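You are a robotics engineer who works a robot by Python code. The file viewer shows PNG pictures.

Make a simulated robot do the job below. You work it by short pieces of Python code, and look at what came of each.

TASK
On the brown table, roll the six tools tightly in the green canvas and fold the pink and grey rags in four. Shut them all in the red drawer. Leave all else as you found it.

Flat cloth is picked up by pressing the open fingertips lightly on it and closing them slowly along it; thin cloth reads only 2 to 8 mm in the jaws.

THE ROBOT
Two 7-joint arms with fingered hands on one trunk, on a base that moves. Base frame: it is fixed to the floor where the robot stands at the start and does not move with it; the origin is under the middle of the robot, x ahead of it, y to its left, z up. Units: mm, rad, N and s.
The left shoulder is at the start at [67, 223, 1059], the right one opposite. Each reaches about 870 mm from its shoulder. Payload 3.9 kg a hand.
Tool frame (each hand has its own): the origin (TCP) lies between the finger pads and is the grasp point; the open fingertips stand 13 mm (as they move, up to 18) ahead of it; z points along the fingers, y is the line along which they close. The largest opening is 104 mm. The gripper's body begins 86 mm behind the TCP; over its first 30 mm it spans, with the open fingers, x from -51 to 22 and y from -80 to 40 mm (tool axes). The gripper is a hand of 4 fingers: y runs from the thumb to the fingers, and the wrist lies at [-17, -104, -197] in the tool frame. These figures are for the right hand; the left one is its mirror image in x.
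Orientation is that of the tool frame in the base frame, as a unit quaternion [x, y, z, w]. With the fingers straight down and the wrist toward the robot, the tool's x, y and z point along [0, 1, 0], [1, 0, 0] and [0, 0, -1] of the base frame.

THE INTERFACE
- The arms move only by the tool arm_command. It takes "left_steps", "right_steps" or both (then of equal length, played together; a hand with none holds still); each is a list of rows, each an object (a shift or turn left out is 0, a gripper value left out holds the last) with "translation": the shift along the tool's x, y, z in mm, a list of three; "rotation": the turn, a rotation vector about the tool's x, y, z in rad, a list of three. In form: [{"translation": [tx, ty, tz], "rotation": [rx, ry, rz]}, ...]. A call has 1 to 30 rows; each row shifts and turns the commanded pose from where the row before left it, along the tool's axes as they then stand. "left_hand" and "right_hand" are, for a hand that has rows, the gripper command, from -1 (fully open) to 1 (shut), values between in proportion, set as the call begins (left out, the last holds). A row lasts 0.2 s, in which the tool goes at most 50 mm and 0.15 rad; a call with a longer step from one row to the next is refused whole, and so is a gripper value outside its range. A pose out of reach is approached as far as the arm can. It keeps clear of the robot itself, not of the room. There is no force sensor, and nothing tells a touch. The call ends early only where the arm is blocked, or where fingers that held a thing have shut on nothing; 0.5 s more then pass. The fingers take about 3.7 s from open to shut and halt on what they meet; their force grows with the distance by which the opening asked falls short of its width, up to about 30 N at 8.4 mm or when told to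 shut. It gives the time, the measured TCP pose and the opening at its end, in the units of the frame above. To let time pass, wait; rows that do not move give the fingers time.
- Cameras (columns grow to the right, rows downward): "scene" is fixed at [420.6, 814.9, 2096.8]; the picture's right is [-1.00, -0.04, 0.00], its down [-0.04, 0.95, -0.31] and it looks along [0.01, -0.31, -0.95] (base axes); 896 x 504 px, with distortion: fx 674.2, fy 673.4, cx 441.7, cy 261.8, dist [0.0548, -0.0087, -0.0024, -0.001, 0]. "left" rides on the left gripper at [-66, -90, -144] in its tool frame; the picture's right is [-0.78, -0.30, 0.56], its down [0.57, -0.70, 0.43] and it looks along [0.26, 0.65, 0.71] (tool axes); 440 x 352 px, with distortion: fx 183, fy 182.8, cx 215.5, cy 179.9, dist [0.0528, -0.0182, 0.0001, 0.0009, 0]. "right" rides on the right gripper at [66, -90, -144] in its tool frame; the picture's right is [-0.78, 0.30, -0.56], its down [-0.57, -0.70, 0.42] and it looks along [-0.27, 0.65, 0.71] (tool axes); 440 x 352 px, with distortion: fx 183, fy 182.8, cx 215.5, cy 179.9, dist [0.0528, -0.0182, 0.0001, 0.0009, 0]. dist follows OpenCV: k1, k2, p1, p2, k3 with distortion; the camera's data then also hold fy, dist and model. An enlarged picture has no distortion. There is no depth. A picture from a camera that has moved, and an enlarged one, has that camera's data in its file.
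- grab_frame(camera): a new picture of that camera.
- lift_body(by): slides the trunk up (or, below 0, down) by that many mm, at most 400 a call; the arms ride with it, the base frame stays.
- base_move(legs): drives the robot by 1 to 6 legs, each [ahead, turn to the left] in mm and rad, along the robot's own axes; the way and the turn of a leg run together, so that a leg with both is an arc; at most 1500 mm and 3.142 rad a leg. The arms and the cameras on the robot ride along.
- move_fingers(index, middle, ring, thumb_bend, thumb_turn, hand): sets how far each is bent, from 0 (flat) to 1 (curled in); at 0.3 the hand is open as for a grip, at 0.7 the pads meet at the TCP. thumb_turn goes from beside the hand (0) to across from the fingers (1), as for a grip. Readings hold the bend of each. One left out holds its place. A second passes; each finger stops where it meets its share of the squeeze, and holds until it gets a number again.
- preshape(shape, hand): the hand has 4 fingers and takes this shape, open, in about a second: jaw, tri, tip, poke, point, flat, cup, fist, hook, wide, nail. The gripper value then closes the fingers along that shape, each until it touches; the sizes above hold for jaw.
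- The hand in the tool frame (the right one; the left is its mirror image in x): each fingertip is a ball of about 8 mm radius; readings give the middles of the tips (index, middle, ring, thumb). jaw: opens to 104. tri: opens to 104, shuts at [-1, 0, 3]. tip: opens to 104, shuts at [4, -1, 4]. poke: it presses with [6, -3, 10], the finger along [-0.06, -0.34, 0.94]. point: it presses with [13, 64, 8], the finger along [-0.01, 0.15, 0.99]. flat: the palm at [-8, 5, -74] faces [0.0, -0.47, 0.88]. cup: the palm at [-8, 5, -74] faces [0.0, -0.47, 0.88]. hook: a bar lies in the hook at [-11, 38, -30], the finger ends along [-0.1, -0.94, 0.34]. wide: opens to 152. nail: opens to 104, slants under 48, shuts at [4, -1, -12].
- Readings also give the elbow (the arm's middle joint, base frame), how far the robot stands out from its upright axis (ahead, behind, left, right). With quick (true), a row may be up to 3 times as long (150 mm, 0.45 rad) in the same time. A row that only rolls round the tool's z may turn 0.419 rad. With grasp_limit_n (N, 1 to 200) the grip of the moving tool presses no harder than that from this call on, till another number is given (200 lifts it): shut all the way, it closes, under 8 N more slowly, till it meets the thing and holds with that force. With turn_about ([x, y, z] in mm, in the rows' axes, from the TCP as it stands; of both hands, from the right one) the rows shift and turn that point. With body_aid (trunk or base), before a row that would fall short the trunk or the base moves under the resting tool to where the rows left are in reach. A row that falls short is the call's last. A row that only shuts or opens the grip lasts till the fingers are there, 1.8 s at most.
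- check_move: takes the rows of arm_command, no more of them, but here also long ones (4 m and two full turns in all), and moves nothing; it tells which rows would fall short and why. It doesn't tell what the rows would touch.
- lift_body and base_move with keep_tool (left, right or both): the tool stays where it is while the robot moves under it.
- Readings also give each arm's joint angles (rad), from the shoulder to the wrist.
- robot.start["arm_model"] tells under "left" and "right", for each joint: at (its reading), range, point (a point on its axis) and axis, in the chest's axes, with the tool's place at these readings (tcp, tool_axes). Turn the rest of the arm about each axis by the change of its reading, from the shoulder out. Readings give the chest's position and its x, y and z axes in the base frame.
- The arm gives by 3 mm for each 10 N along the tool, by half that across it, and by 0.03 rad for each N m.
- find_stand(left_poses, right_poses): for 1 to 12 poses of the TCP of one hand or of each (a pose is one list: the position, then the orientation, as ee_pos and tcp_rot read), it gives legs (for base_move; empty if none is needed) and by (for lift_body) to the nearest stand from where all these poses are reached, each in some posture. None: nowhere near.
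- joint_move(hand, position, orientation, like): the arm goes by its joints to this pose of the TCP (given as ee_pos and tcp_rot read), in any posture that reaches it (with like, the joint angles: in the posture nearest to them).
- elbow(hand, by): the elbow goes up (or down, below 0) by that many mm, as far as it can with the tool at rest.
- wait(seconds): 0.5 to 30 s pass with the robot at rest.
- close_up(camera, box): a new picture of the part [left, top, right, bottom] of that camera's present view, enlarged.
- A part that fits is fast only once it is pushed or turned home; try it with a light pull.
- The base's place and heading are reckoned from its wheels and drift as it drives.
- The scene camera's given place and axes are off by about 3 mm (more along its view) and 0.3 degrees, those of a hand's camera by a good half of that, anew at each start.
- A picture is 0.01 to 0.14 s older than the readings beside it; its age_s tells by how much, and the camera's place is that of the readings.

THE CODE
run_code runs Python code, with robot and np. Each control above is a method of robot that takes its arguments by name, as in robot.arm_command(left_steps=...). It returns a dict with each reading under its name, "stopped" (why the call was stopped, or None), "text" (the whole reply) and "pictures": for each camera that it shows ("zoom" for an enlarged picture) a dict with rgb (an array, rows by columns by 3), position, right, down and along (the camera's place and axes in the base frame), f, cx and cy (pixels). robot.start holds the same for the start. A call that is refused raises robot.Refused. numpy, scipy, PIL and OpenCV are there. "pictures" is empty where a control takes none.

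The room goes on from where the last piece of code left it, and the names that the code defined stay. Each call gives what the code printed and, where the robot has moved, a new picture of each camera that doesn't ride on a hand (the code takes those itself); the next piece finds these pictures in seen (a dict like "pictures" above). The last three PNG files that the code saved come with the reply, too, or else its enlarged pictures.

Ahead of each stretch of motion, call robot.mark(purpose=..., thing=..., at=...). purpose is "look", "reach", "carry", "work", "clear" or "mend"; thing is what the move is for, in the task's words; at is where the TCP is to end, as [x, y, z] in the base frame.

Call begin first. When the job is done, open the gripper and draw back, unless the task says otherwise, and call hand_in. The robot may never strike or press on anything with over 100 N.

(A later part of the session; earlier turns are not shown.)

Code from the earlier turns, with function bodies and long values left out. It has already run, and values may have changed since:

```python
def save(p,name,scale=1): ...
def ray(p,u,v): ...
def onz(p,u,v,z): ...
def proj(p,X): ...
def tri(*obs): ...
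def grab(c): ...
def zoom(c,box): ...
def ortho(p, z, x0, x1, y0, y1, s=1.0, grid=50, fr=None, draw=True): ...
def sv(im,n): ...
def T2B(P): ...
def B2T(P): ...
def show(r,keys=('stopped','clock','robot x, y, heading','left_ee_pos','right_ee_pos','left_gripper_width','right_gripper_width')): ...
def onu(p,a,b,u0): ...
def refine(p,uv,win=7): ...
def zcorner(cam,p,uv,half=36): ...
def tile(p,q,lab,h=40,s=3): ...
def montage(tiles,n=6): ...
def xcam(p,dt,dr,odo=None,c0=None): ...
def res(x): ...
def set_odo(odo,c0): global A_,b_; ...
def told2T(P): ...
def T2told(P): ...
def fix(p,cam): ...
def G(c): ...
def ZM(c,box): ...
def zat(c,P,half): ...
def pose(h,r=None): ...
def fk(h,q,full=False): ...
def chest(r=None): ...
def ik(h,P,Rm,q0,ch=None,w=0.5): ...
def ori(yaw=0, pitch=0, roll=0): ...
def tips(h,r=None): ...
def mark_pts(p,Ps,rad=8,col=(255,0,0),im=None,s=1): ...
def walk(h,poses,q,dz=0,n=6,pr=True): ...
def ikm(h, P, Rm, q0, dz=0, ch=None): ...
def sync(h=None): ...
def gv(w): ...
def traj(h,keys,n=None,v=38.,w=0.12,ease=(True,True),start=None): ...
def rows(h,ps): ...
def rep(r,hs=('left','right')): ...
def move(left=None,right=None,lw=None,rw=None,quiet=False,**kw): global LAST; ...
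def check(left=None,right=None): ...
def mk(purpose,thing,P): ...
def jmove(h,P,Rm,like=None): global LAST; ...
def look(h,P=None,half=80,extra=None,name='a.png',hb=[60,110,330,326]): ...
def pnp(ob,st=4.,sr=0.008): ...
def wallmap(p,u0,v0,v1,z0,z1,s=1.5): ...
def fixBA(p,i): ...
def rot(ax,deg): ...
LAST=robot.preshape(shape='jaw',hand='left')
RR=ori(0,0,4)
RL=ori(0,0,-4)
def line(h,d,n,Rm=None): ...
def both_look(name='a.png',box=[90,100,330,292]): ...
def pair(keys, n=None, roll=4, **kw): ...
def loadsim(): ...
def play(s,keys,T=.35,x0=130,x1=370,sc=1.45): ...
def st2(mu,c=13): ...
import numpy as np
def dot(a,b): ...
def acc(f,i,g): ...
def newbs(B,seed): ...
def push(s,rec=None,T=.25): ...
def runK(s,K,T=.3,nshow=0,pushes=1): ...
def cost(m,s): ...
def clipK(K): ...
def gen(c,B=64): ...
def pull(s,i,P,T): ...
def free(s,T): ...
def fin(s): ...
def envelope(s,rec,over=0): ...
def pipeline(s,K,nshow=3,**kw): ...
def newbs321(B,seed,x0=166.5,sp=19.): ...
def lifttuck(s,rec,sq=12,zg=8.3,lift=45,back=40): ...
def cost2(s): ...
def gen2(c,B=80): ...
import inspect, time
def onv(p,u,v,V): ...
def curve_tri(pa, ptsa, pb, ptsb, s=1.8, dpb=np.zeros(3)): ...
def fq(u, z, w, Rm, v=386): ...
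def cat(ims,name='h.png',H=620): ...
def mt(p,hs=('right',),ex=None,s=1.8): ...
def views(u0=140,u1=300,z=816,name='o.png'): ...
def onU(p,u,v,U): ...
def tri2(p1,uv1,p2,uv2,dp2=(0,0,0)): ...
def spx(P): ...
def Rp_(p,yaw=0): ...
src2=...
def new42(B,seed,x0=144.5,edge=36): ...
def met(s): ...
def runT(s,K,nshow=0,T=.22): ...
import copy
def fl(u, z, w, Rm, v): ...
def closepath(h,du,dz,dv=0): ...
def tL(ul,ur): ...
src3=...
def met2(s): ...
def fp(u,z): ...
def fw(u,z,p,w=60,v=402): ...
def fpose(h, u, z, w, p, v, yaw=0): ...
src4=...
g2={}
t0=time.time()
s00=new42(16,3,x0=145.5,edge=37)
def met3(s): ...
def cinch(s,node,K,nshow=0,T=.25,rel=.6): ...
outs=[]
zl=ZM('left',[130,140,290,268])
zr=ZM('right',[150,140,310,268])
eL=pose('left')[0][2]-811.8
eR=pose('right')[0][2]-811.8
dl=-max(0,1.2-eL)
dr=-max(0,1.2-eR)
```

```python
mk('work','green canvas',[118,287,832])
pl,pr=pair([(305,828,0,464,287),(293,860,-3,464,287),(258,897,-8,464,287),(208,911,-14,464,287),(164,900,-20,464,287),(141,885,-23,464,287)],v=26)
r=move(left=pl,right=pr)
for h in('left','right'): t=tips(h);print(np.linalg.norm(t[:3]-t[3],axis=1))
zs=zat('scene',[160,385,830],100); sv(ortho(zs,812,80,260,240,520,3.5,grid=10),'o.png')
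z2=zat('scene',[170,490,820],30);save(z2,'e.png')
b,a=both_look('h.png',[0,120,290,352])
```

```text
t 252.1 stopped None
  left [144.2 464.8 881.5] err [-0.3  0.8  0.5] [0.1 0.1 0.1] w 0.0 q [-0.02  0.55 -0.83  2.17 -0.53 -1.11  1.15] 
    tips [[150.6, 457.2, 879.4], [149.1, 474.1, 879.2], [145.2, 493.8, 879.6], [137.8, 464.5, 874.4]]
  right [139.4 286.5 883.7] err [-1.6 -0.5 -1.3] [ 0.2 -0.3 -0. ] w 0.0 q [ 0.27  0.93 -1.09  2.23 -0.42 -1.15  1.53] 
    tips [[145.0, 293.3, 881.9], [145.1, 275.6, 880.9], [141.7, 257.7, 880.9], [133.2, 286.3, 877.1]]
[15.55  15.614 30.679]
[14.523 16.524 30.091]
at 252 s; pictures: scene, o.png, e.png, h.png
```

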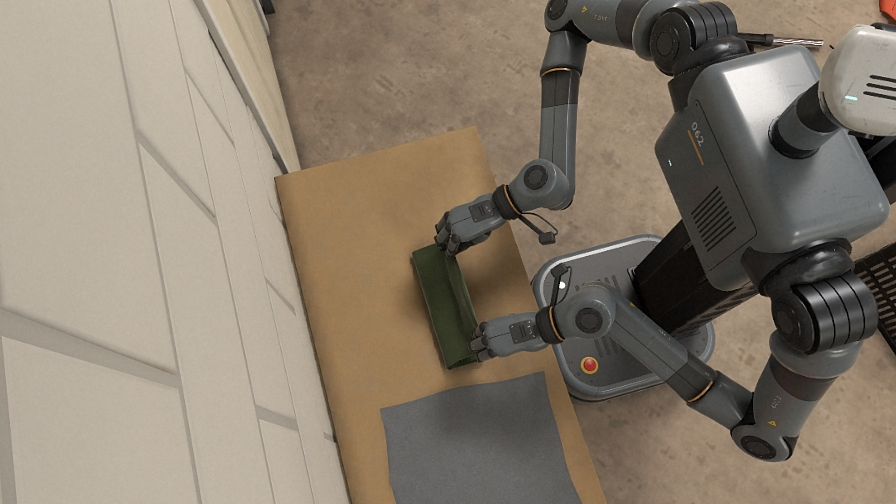

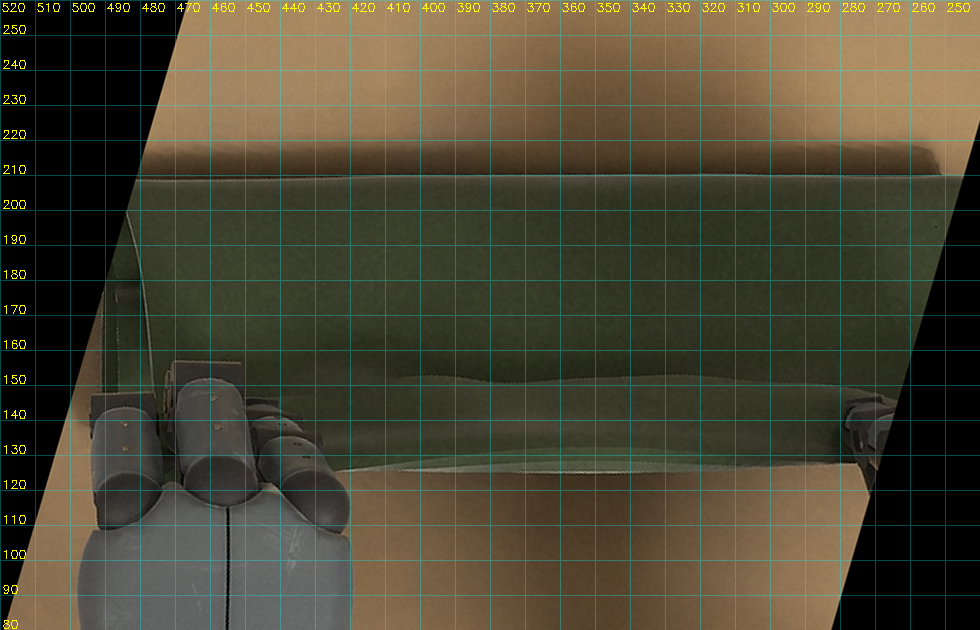

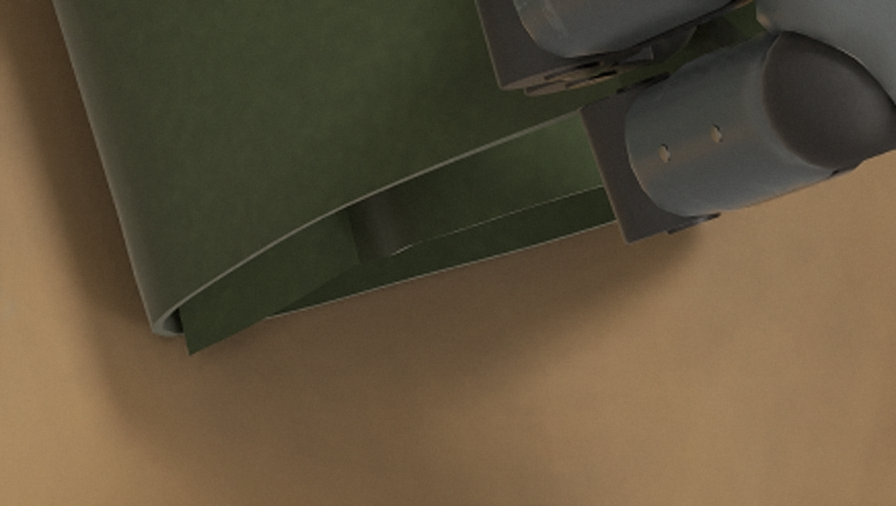

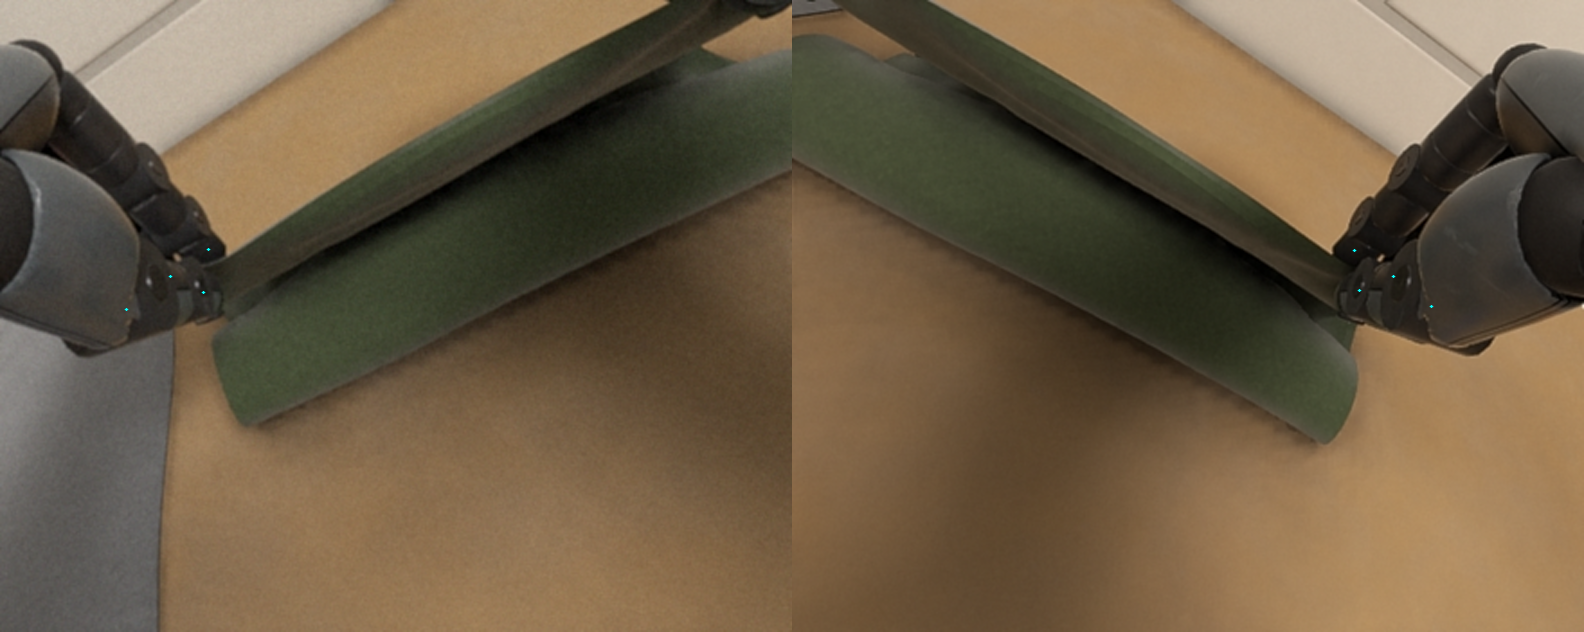

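```python
pl,pr=pair([(127,869,-26,464,287),(120,849,-28,464,287),(120,835,-30,464,287)],v=14)
r=move(left=pl,right=pr)
zs=zat('scene',[160,385,830],100); sv(ortho(zs,812,80,260,240,520,3.5,grid=10),'o.png')
z2=zat('scene',[165,490,820],30);save(z2,'e.png')
b,a=both_look('h.png',[0,120,290,352])
```

```text
t 253.6 stopped None
  left [123.8 465.  831.5] err [0.3 1.  0.5] [-0.1  0.1 -0. ] w 0.0 q [-0.16  0.56 -0.86  2.01 -0.89 -0.88  1.41] 
    tips [[130.4, 457.4, 830.2], [129.0, 474.4, 829.8], [125.1, 494.1, 829.7], [118.3, 464.7, 823.7]]
  right [119.4 286.7 834. ] err [-0.6 -0.3 -1. ] [-0.1 -0.3  0.2] w 0.0 q [ 0.16  0.9  -1.16  2.07 -0.79 -1.04  1.74] 
    tips [[125.2, 293.6, 832.8], [125.5, 275.8, 832.0], [122.2, 257.9, 831.6], [114.1, 286.5, 826.7]]
at 254 s; pictures: scene, o.png, e.png, h.png
```

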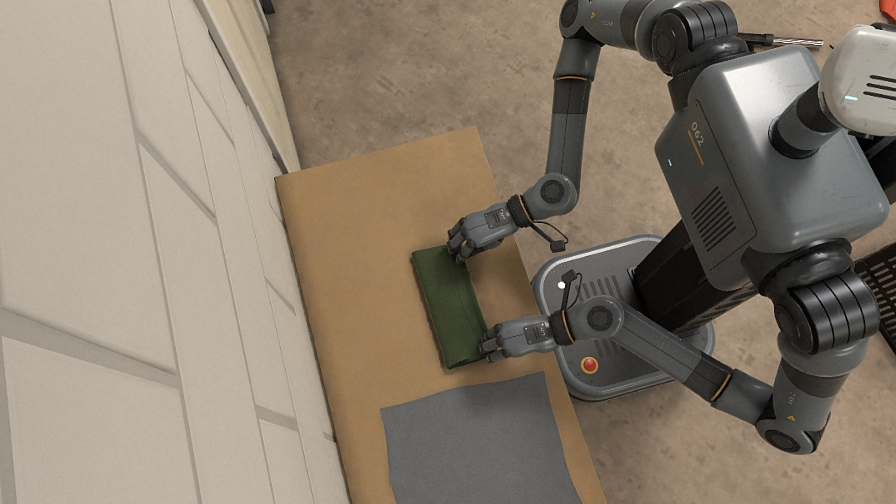

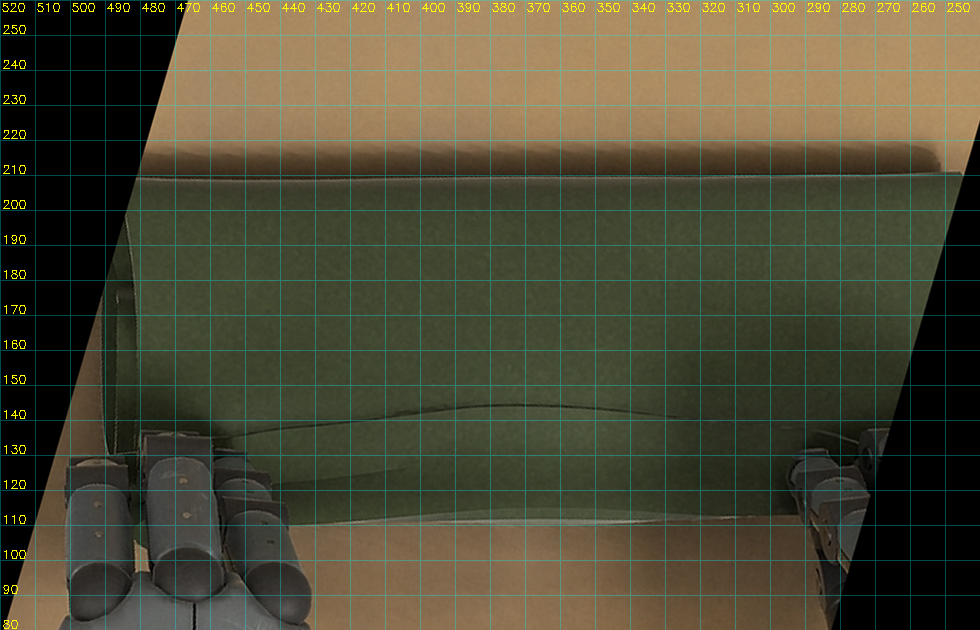

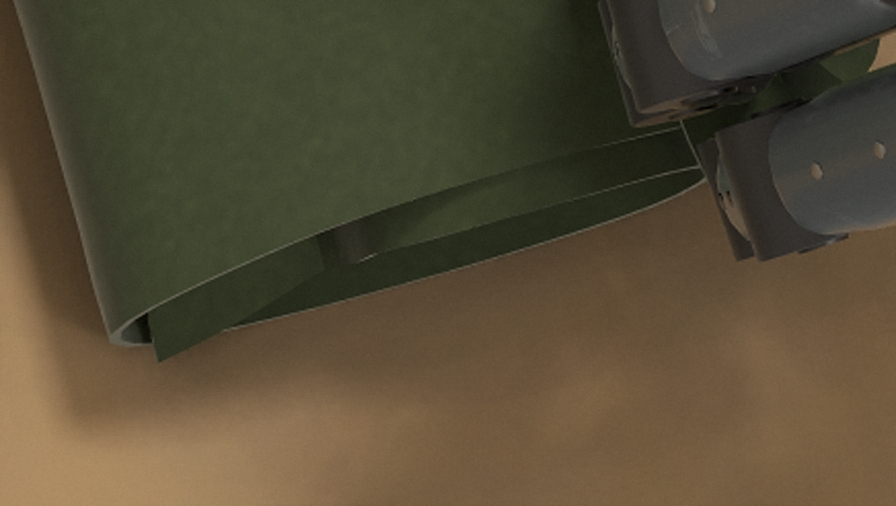

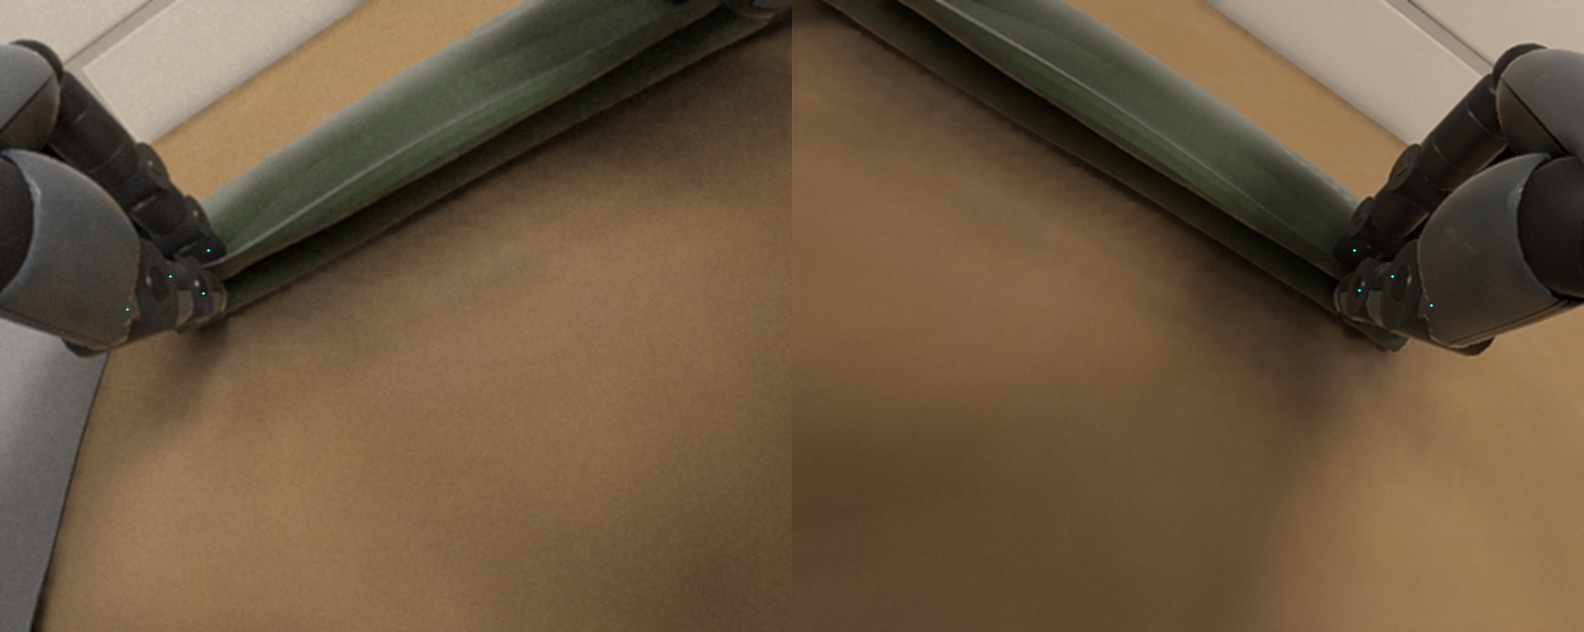

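```python
mk('clear','green canvas',[125,287,875])
pl,pr=pair([(118,837,-27,464,287),(115,848,-18,464,287),(118,862,-10,464,287)],n=8,ease=(True,False))
r=move(left=pl,right=pr,lw=50,rw=52)
pr=traj('right',[([130,310,885],rot('y',-4)@RR),([160,365,888],ori(2,0,3)),([168,380,872],ori(2,0,3))],n=9,ease=(False,True))
pl=traj('left',[([135,500,880],ori(-15,0,-4)),([165,560,870],ori(-45,0,-4)),([200,590,850],ori(-60,0,-4))],n=9,ease=(False,True))
mk('reach','green canvas roll',[170,380,815])
r=move(left=pl,right=pr,rw=96,lw=40)
zs=zat('scene',[160,385,830],100); sv(ortho(zs,812,60,260,240,520,3.5,grid=10),'o.png')
zl=ZM('left',[190,20,410,196]); zr=ZM('right',[40,90,330,322]);cat([mt(zl),mt(zr)])
```

```text
t 255.7 stopped None
  left [121.8 465.  858.6] err [0.3 1.  0.6] [-0.1 -0.   0.2] w 48.5 q [ 0.    0.52 -0.81  2.2  -0.28 -1.28  1.03] 
    tips [[155.1, 454.5, 860.8], [155.4, 476.1, 859.7], [154.7, 496.9, 861.4], [89.2, 465.5, 849.4]]
  right [117.8 285.8 861.1] err [-0.2 -1.2 -0.9] [-0.2 -0.2  0.1] w 51.8 q [ 0.31  0.94 -1.08  2.28 -0.12 -1.23  1.42] 
    tips [[150.7, 295.9, 864.1], [152.6, 275.2, 862.7], [151.1, 253.6, 865.1], [84.0, 286.1, 851.7]]
t 258.0 stopped None
  left [201.2 591.3 850. ] err [1.2 1.3 0. ] [ 0.1  0.  -0. ] w 41.2 q [ 0.34  0.92 -0.45  1.84  1.33 -1.12 -0.48] 
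    tips [[207.0, 562.5, 846.6], [224.9, 572.5, 844.6], [243.1, 582.0, 846.9], [186.2, 616.7, 848.0]]
  right [167.3 379.4 871.4] err [-0.7 -0.6 -0.6] [ 0.1 -0.4  0.2] w 92.7 q [ 0.63  0.61 -1.1   2.02  0.21 -1.43  1.31] 
    tips [[222.3, 394.4, 868.2], [222.3, 370.5, 867.2], [224.7, 348.1, 869.7], [110.8, 377.3, 869.1]]
at 258 s; pictures: scene, o.png, h.png
```

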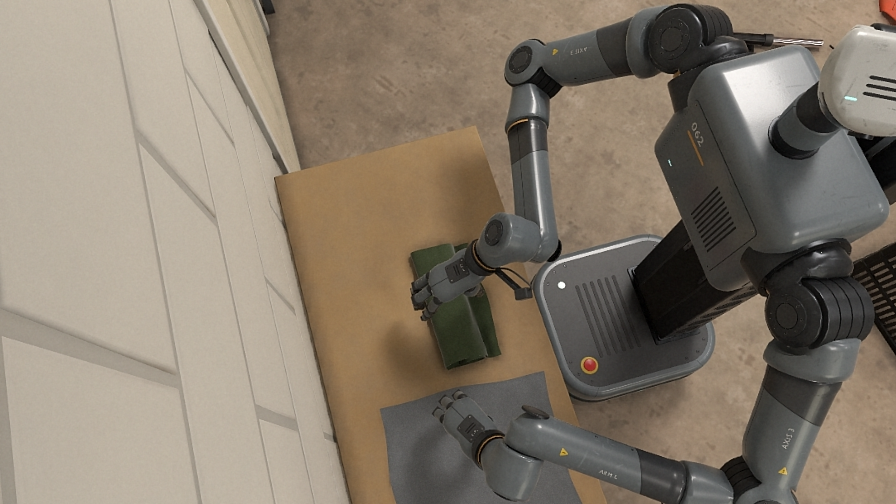

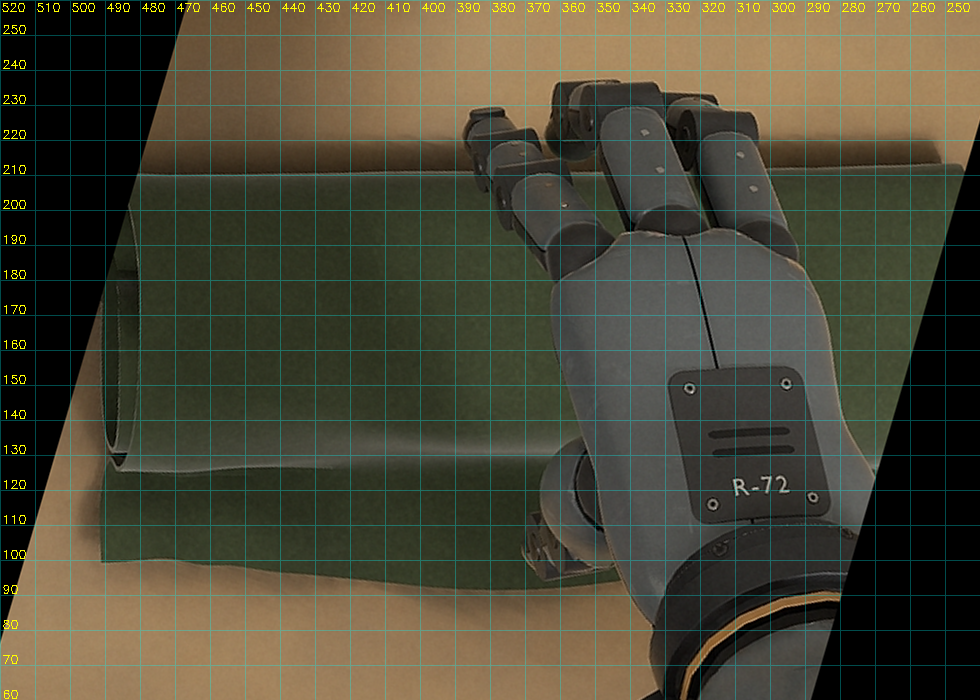

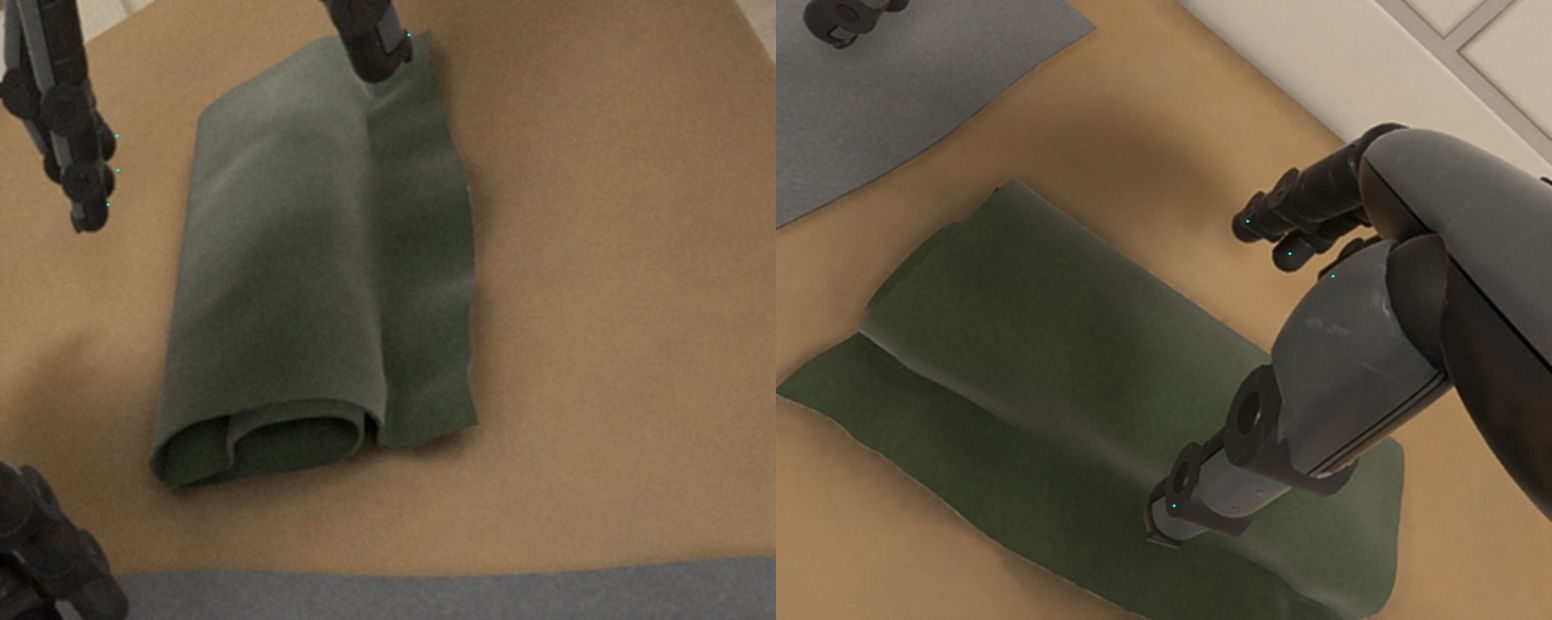

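```python
t0=time.time();s1_=new42(12,4,x0=144,edge=37)
s1_.rest[74]=-.6;s1_.rest[75]=-.7
for q in [(300,58),(259,98),(206,112),(160,100),(130,72),(116,45),(112,24)]: pull(s1_,72,q[0]+1j*q[1],.15)
free(s1_,.6)
def met4(s):
    out=[]
    for X,C in zip(s.X,s.C):
        a=np.unwrap(np.angle(X-C.mean()));rr=np.abs(X-C.mean())
        out.append((C.real.mean(),(a[-1]-a[0])/2/np.pi,np.ptp(X.real)+2,X.imag.max()+1,rr.max(),np.degrees(a[-1])%360))
    return np.array(out)
def runH(s,K,nshow=4,T=.25,x0=80,x1=420,every=1):
    ri=[]
    def rec():
        m=met4(s);ri.append(np.hstack([s.img(b,x0=x0,x1=x1,sc=1.1,lab='c%.0f %.2f W%.0f H%.0f R%.0f e%.0f'%tuple(m[b])) for b in range(nshow)]))
    for i,(uf,zf,p,w) in enumerate(K):
        f=uf+1j*zf;th=f-(w+16)*np.exp(-1j*np.radians(p))
        s.go(np.array([th,f]),T if i else .03,jump=(i==0))
        if i and i%every==0: rec()
    free(s,.4);rec();return np.vstack(ri)
print(met4(s1_).round(1)[:4],time.time()-t0)
K=[(135,60,0,70),(136,33,0,70),(152,39,0,70),(180,40,0,70),(210,39,0,70),(240,35,3,70),(265,38,5,70),(290,45,3,70),(320,42,0,70),(350,42,0,70),(380,42,0,70),(390,70,0,70)]
s=copy.deepcopy(s1_);im=runH(s,K);print(met4(s).round(1),s.mx.round(1),time.time()-t0);sv(im,'sim.png')
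```

```text
[[166.6   1.5 133.4  37.5  89.4 188.8]
 [166.6   1.5 133.8  37.4  89.4 188.7]
 [166.6   1.5 133.4  37.4  88.2 188.9]
 [166.6   1.5 134.2  37.7  90.2 188.7]] 6.521586656570435
[[225.6   1.2 182.1  35.5 144.7 354.2]
 [222.9   1.2 124.3  35.7  84.   27.8]
 [218.2   1.6  88.7  38.9  48.4 155.1]
 [213.9   1.5  98.4  39.1  54.6 158.9]
 [230.6   1.7  87.7  47.9  49.8 125.2]
 [225.2   1.6  88.1  42.   47.9 143.6]
 [214.2   1.1 193.9  36.8 155.4 354.7]
 [210.5   1.6 100.6  36.5  52.6 169.1]
 [221.7   1.6  88.1  37.9  48.3 159.2]
 [203.1   1.6  99.9  36.6  51.4 183.7]
 [211.5   1.6  96.1  36.7  47.5 176.7]
 [252.9   1.6  98.3  37.8  62.9  37.5]] [11.4 10.7 10.2  5.4 11.1 10.1  6.6  5.9 11.   7.3  6.  11. ] 19.196605443954468
at 258 s; pictures: sim.png
```

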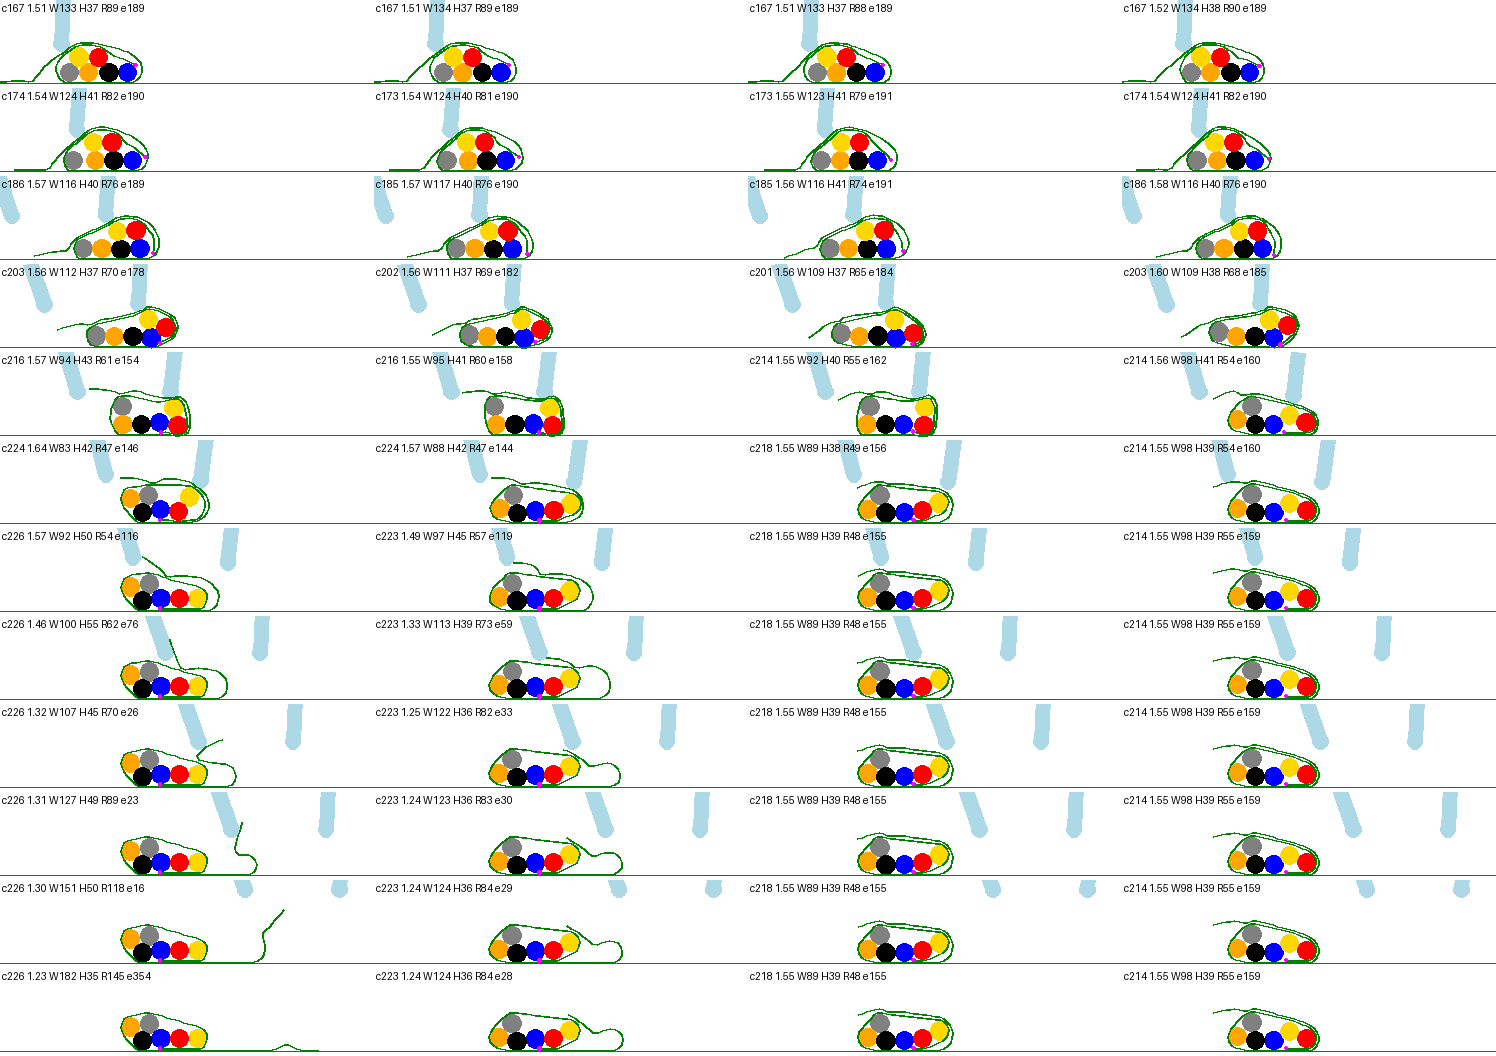

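```python
import inspect
print(pose('left'),pose('right'),chest())
pS=G('scene'); pL=G('left'); pR=G('right')
save(pS['rgb'],'s.png') if False else None
from PIL import Image
Image.fromarray(pS['rgb']).save('s.png')
Image.fromarray(np.hstack([pL['rgb'],pR['rgb']])).resize((1760,704)).save('h.png')
```

```text
(array([201.229, 591.283, 850.   ]), array([[ 0.864,  0.5  , -0.061],
       [ 0.498, -0.866, -0.034],
       [-0.07 , -0.001, -0.998]])) (array([167.309, 379.37 , 871.4  ]), array([[-0.039,  0.999,  0.005],
       [ 0.998,  0.039,  0.054],
       [ 0.053,  0.007, -0.999]])) (array([-345.416,  391.101, 1209.5  ]), array([[ 1.  ,  0.02,  0.  ],
       [-0.02,  1.  ,  0.  ],
       [-0.  , -0.  ,  1.  ]]))
at 258 s; pictures: s.png, h.png
```

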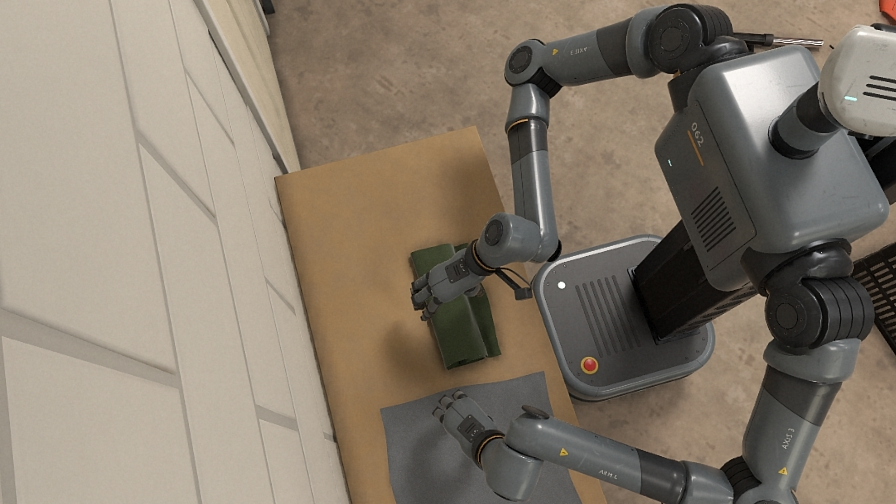

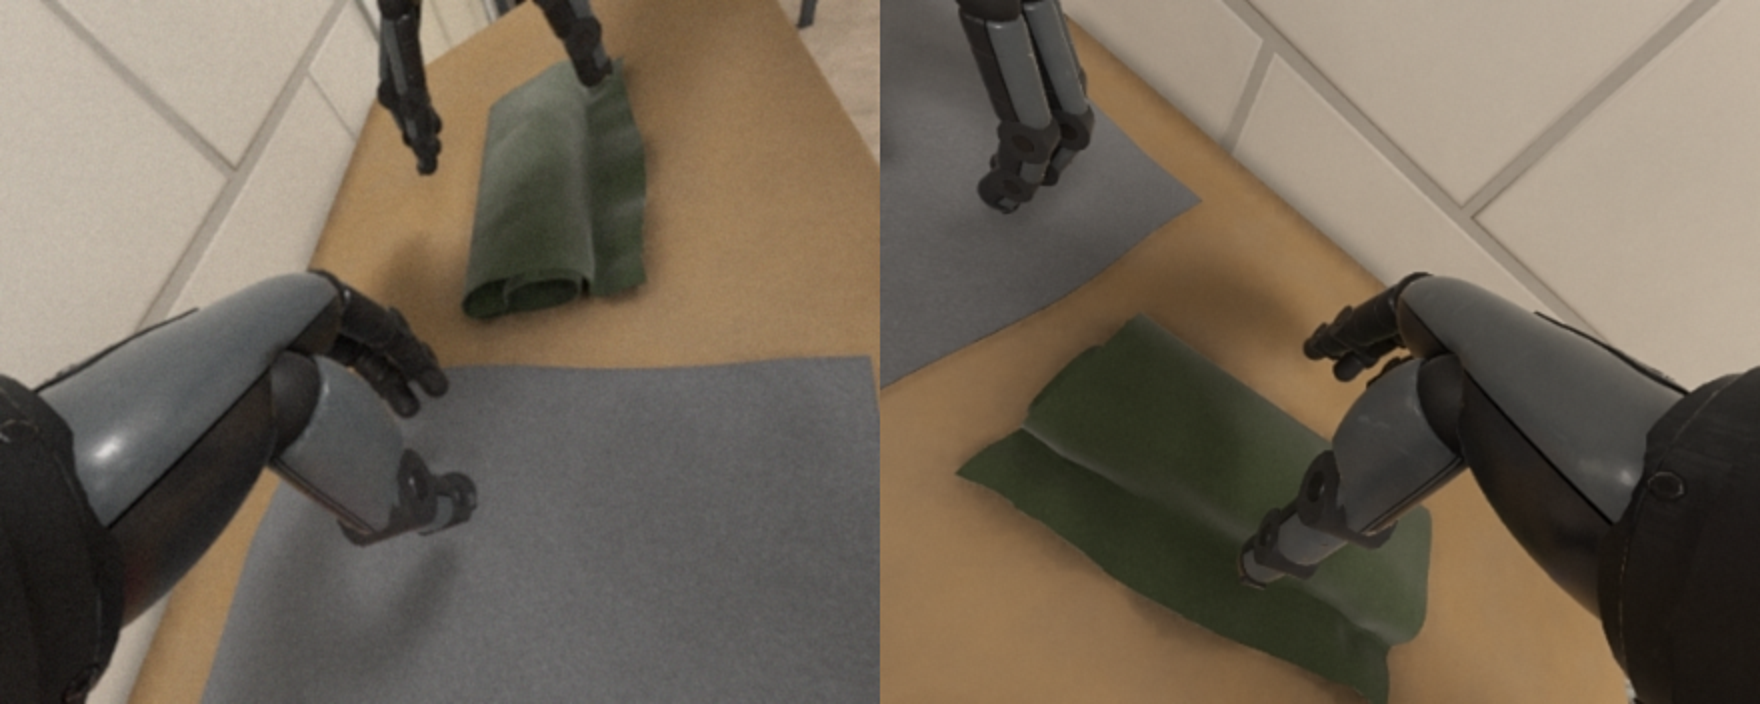

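```python
z=ZM('left',[215,110,335,175])
Image.fromarray(z['rgb']).save('z.png'); print(z['rgb'].shape)
z2=ZM('scene',[380,220,540,390])
Image.fromarray(z2['rgb']).save('z2.png')
```

```text
(351, 440, 3)
at 258 s; pictures: z.png, z2.png
```

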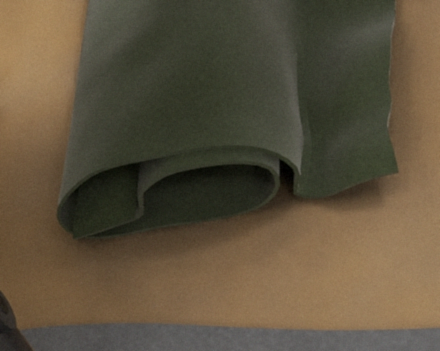

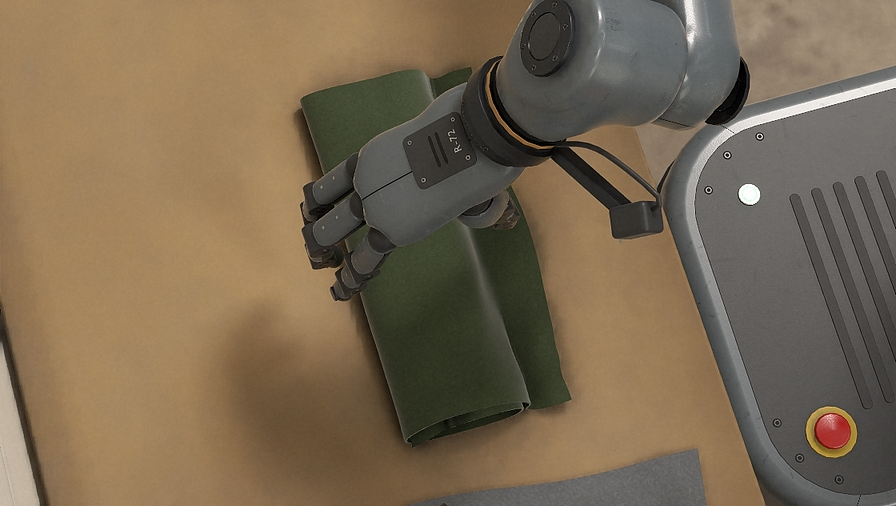

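```python
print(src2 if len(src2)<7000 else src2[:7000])
print({k:v for k,v in s1_.__dict__.items() if np.isscalar(v)})
print(met4(s1_).round(1))
sv(np.vstack([s1_.img(b,x0=70,x1=270,sc=4) for b in range(2)]),'a.png')
```

```text
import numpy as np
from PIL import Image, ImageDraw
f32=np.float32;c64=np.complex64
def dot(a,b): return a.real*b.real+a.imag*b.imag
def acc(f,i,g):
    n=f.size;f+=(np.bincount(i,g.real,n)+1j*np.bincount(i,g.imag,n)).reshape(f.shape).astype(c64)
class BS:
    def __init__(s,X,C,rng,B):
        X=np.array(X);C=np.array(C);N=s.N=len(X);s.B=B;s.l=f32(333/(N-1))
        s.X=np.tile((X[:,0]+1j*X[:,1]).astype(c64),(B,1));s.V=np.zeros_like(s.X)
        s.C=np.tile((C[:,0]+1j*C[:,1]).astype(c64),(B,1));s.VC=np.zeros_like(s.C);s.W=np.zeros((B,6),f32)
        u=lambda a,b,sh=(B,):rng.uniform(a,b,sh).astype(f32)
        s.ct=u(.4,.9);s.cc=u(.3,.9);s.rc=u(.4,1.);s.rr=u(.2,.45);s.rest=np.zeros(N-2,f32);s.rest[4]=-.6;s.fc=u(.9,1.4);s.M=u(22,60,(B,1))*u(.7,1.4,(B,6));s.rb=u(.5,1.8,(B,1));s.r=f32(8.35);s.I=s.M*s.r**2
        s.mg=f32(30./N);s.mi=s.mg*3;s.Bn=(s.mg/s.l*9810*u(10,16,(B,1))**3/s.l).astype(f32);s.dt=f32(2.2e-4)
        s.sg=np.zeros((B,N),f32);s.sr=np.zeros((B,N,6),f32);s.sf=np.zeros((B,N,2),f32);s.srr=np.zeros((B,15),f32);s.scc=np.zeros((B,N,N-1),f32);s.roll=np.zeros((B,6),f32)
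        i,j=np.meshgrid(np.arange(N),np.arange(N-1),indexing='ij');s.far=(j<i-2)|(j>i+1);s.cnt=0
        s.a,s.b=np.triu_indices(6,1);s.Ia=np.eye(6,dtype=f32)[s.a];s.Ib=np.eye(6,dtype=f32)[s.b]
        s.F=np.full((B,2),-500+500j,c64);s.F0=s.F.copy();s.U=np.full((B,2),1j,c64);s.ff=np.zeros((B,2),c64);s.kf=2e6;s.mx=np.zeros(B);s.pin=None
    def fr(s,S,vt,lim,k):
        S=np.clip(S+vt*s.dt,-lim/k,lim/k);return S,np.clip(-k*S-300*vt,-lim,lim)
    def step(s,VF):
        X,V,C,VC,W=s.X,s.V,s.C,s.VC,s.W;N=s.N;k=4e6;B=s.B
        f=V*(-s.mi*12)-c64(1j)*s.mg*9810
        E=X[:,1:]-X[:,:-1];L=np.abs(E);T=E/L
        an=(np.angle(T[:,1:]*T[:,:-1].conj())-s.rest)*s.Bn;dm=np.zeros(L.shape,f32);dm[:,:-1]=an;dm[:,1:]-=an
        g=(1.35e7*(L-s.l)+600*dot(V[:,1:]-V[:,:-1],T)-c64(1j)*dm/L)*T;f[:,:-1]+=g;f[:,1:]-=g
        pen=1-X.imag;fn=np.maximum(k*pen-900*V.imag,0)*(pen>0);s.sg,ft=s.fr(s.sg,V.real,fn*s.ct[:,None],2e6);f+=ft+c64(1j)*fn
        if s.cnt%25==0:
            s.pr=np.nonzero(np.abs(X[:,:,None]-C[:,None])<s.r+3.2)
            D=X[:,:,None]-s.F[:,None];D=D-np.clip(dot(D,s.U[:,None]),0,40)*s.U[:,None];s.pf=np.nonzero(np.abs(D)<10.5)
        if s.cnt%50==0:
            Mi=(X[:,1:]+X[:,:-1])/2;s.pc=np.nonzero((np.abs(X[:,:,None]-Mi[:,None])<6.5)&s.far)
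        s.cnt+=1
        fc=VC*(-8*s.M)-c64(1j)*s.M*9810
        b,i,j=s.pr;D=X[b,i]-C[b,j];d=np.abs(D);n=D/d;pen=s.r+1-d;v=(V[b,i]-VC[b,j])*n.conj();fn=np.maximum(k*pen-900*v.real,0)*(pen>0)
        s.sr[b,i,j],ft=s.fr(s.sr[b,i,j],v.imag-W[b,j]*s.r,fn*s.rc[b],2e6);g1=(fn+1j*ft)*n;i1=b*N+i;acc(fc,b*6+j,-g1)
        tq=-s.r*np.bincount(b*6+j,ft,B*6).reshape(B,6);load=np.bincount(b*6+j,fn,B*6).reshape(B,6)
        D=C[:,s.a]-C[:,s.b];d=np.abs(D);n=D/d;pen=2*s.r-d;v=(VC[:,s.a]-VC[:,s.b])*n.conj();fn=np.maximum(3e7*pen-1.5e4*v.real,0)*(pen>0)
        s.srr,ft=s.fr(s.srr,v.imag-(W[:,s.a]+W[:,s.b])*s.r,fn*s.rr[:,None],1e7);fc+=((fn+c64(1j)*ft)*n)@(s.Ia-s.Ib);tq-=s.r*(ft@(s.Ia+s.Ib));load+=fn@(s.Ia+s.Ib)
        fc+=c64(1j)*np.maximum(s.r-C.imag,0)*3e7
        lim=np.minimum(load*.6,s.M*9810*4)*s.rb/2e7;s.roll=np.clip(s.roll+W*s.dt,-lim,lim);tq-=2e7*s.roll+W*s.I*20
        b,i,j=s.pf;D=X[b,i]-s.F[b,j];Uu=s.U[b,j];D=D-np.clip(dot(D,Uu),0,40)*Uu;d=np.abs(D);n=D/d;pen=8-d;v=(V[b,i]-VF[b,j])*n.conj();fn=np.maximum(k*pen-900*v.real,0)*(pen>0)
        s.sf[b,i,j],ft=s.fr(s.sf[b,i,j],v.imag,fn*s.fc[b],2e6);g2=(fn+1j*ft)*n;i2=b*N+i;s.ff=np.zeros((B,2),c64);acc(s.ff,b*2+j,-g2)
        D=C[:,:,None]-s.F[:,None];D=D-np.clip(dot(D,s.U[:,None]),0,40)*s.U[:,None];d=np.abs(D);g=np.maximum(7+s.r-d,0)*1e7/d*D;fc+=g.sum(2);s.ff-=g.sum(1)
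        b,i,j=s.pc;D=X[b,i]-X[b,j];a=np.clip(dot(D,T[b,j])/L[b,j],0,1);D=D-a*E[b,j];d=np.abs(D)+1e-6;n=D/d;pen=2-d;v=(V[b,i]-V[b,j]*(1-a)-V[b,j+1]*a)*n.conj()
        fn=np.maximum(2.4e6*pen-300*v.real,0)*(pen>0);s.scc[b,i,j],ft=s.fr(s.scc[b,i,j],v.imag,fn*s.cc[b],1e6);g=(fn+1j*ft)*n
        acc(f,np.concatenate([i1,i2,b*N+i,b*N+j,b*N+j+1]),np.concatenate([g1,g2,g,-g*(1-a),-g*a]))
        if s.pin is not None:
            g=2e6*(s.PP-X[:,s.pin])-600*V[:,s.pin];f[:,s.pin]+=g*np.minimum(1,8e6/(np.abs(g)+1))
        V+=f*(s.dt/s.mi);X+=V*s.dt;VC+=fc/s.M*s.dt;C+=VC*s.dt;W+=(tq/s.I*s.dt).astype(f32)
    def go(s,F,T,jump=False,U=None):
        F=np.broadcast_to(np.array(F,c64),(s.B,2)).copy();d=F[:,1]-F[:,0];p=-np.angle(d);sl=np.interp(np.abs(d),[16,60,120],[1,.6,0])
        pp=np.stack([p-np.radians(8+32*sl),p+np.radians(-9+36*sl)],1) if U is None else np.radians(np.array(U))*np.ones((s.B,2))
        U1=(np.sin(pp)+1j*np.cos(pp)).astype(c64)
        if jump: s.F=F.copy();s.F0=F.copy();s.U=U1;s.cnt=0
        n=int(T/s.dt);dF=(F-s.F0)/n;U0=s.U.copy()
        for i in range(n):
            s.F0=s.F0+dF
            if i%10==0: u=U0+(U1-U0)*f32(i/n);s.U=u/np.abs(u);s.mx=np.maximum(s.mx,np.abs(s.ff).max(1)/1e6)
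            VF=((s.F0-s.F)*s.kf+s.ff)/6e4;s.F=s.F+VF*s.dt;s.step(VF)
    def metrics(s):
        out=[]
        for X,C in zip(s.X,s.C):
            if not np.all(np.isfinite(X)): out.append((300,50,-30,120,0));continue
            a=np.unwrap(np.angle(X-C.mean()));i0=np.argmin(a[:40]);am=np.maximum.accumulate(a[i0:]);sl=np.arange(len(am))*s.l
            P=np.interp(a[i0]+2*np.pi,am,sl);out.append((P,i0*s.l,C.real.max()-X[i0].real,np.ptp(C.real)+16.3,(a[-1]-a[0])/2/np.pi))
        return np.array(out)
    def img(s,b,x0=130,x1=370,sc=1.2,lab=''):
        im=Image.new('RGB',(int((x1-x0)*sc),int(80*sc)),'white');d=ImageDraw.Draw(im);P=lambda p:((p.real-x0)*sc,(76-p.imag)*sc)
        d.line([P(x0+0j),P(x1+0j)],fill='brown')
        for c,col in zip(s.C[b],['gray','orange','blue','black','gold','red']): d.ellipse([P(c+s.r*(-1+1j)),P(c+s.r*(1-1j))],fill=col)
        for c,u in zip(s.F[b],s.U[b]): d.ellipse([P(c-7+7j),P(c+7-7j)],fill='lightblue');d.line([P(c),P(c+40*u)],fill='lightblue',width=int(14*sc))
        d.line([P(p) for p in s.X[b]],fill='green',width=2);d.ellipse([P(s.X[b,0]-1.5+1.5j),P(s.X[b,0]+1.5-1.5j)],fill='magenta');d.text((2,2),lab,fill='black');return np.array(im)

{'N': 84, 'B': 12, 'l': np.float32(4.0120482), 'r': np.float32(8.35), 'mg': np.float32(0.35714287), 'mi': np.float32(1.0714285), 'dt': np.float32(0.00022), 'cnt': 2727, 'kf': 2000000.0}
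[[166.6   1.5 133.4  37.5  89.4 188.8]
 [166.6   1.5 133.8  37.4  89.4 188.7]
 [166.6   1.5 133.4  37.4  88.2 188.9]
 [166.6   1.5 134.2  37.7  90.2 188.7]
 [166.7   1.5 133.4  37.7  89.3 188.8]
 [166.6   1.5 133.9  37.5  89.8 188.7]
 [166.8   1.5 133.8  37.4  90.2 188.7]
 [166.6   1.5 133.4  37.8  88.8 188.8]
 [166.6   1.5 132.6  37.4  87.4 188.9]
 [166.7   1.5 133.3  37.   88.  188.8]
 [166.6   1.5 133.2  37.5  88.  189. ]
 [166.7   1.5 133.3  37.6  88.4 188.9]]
at 258 s; pictures: a.png
```

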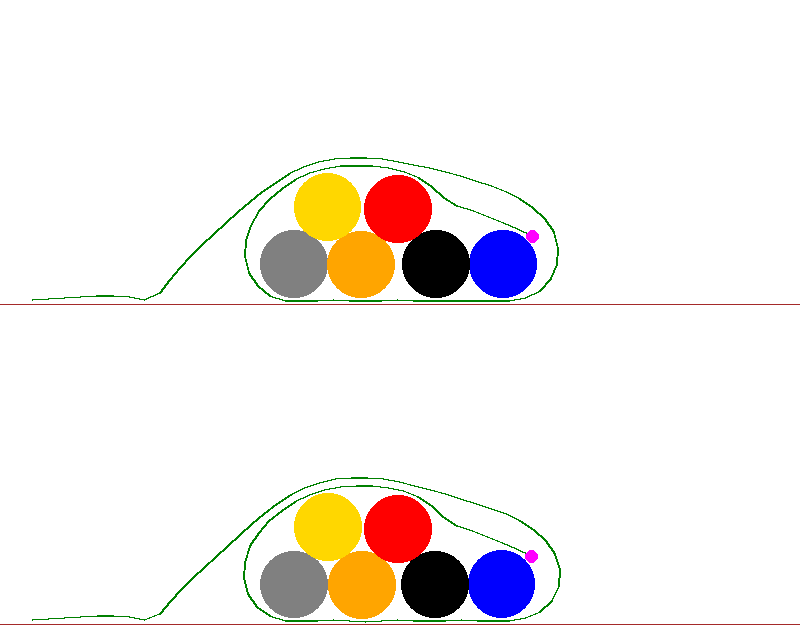

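```python
print(np.round(RR,3), np.round(ori(0,0,4),3))
print(LAST['text'][:1500])
for pit in (-45,-55,-65,-75):
    ks=[((169,380,816),ori(0,0,0)),((169,380,850),ori(0,-10,0)),((160,380,870),ori(0,pit,0))]
    print(pit); check(right=traj('right',ks))
sv(ortho(G('scene'),815,60,260,220,520,3,grid=20),'a.png')
```

```text
[[ 0.     1.     0.   ]
 [ 0.998  0.     0.07 ]
 [ 0.07   0.    -0.998]] [[ 0.     1.     0.   ]
 [ 0.998  0.     0.07 ]
 [ 0.07   0.    -0.998]]
clock: 258.0
left_ee_pos: [351.2, 716.6, 850.0]
left_tcp_rot: [0.907, 0.419, -0.032, 0.014]
left_gripper_width: 41.2
left_shape: jaw
left_bend: [0.55, 0.55, 0.55, 0.53, 1.0]
left_fingertips: [[-9.1, 27.8, 4.0], [11.5, 28.1, 4.6], [31.8, 29.0, 0.8], [-0.2, -29.5, 2.1]]
left_joint angles: [0.342, 0.918, -0.452, 1.838, 1.326, -1.124, -0.478]
left_elbow: [-60.8, 817.9, 1047.1]
right_ee_pos: [390.4, 505.6, 871.4]
right_tcp_rot: [0.56, 0.828, 0.018, -0.02]
right_gripper_width: 92.7
right_shape: jaw
right_bend: [0.33, 0.33, 0.33, 0.36, 0.98]
right_fingertips: [[12.7, 55.5, 4.3], [-11.2, 54.6, 4.0], [-33.5, 56.1, 0.3], [0.0, -56.6, 1.9]]
right_joint angles: [0.627, 0.606, -1.101, 2.016, 0.213, -1.429, 1.311]
right_elbow: [259.0, 98.0, 1019.1]
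left joints allow a turn about the tool's z of: [2.793, -2.618]
right joints allow a turn about the tool's z of: [0.873, -4.189]
trunk travel left (down, up): [-663.0, 277.0]
robot x, y, heading: [-94.6, 343.5, 0.323]
stands out: [610.0, 240.0, 520.0, 420.0]
chest position: [-96.5, 344.5, 1209.5]
chest axes: [[0.9484, 0.3172, -0.0002], [-0.3172, 0.9484, -0.0002], [0.0002, 0.0002, 1.0]]
-45
every row is in reach
right fingertips at the last pose, as now bent (base frame): [[418.0, 528.0, 906.0], [426.0, 506.0, 906.0], [432.0, 484.0, 909.0], [347.0, 490.0, 828.0]]
-55
every row is in reach
right fingertips at the last pose, as now bent (base frame): [[411.0, 525.0, 912.0], [419.0, 504.0, 912.0], [424.0, 481.0, 915.0], [354.0, 492.0, 822.0]]
-65
every row is in reach
right fingertips at the last pose, as now bent (base frame): [[404.0, 523.0, 918.0], [412.0, 501.0, 918.0], [417.0, 478.0, 920.0], [363.0, 495.0, 818.0]]
-75
every row is in reach
right fingertips at the last pose, as now bent (base frame): [[396.0, 520.0, 922.0], [403.0, 498.0, 922.0], [408.0, 475.0, 924.0], [371.0, 498.0, 815.0]]
at 258 s; pictures: scene, a.png
```

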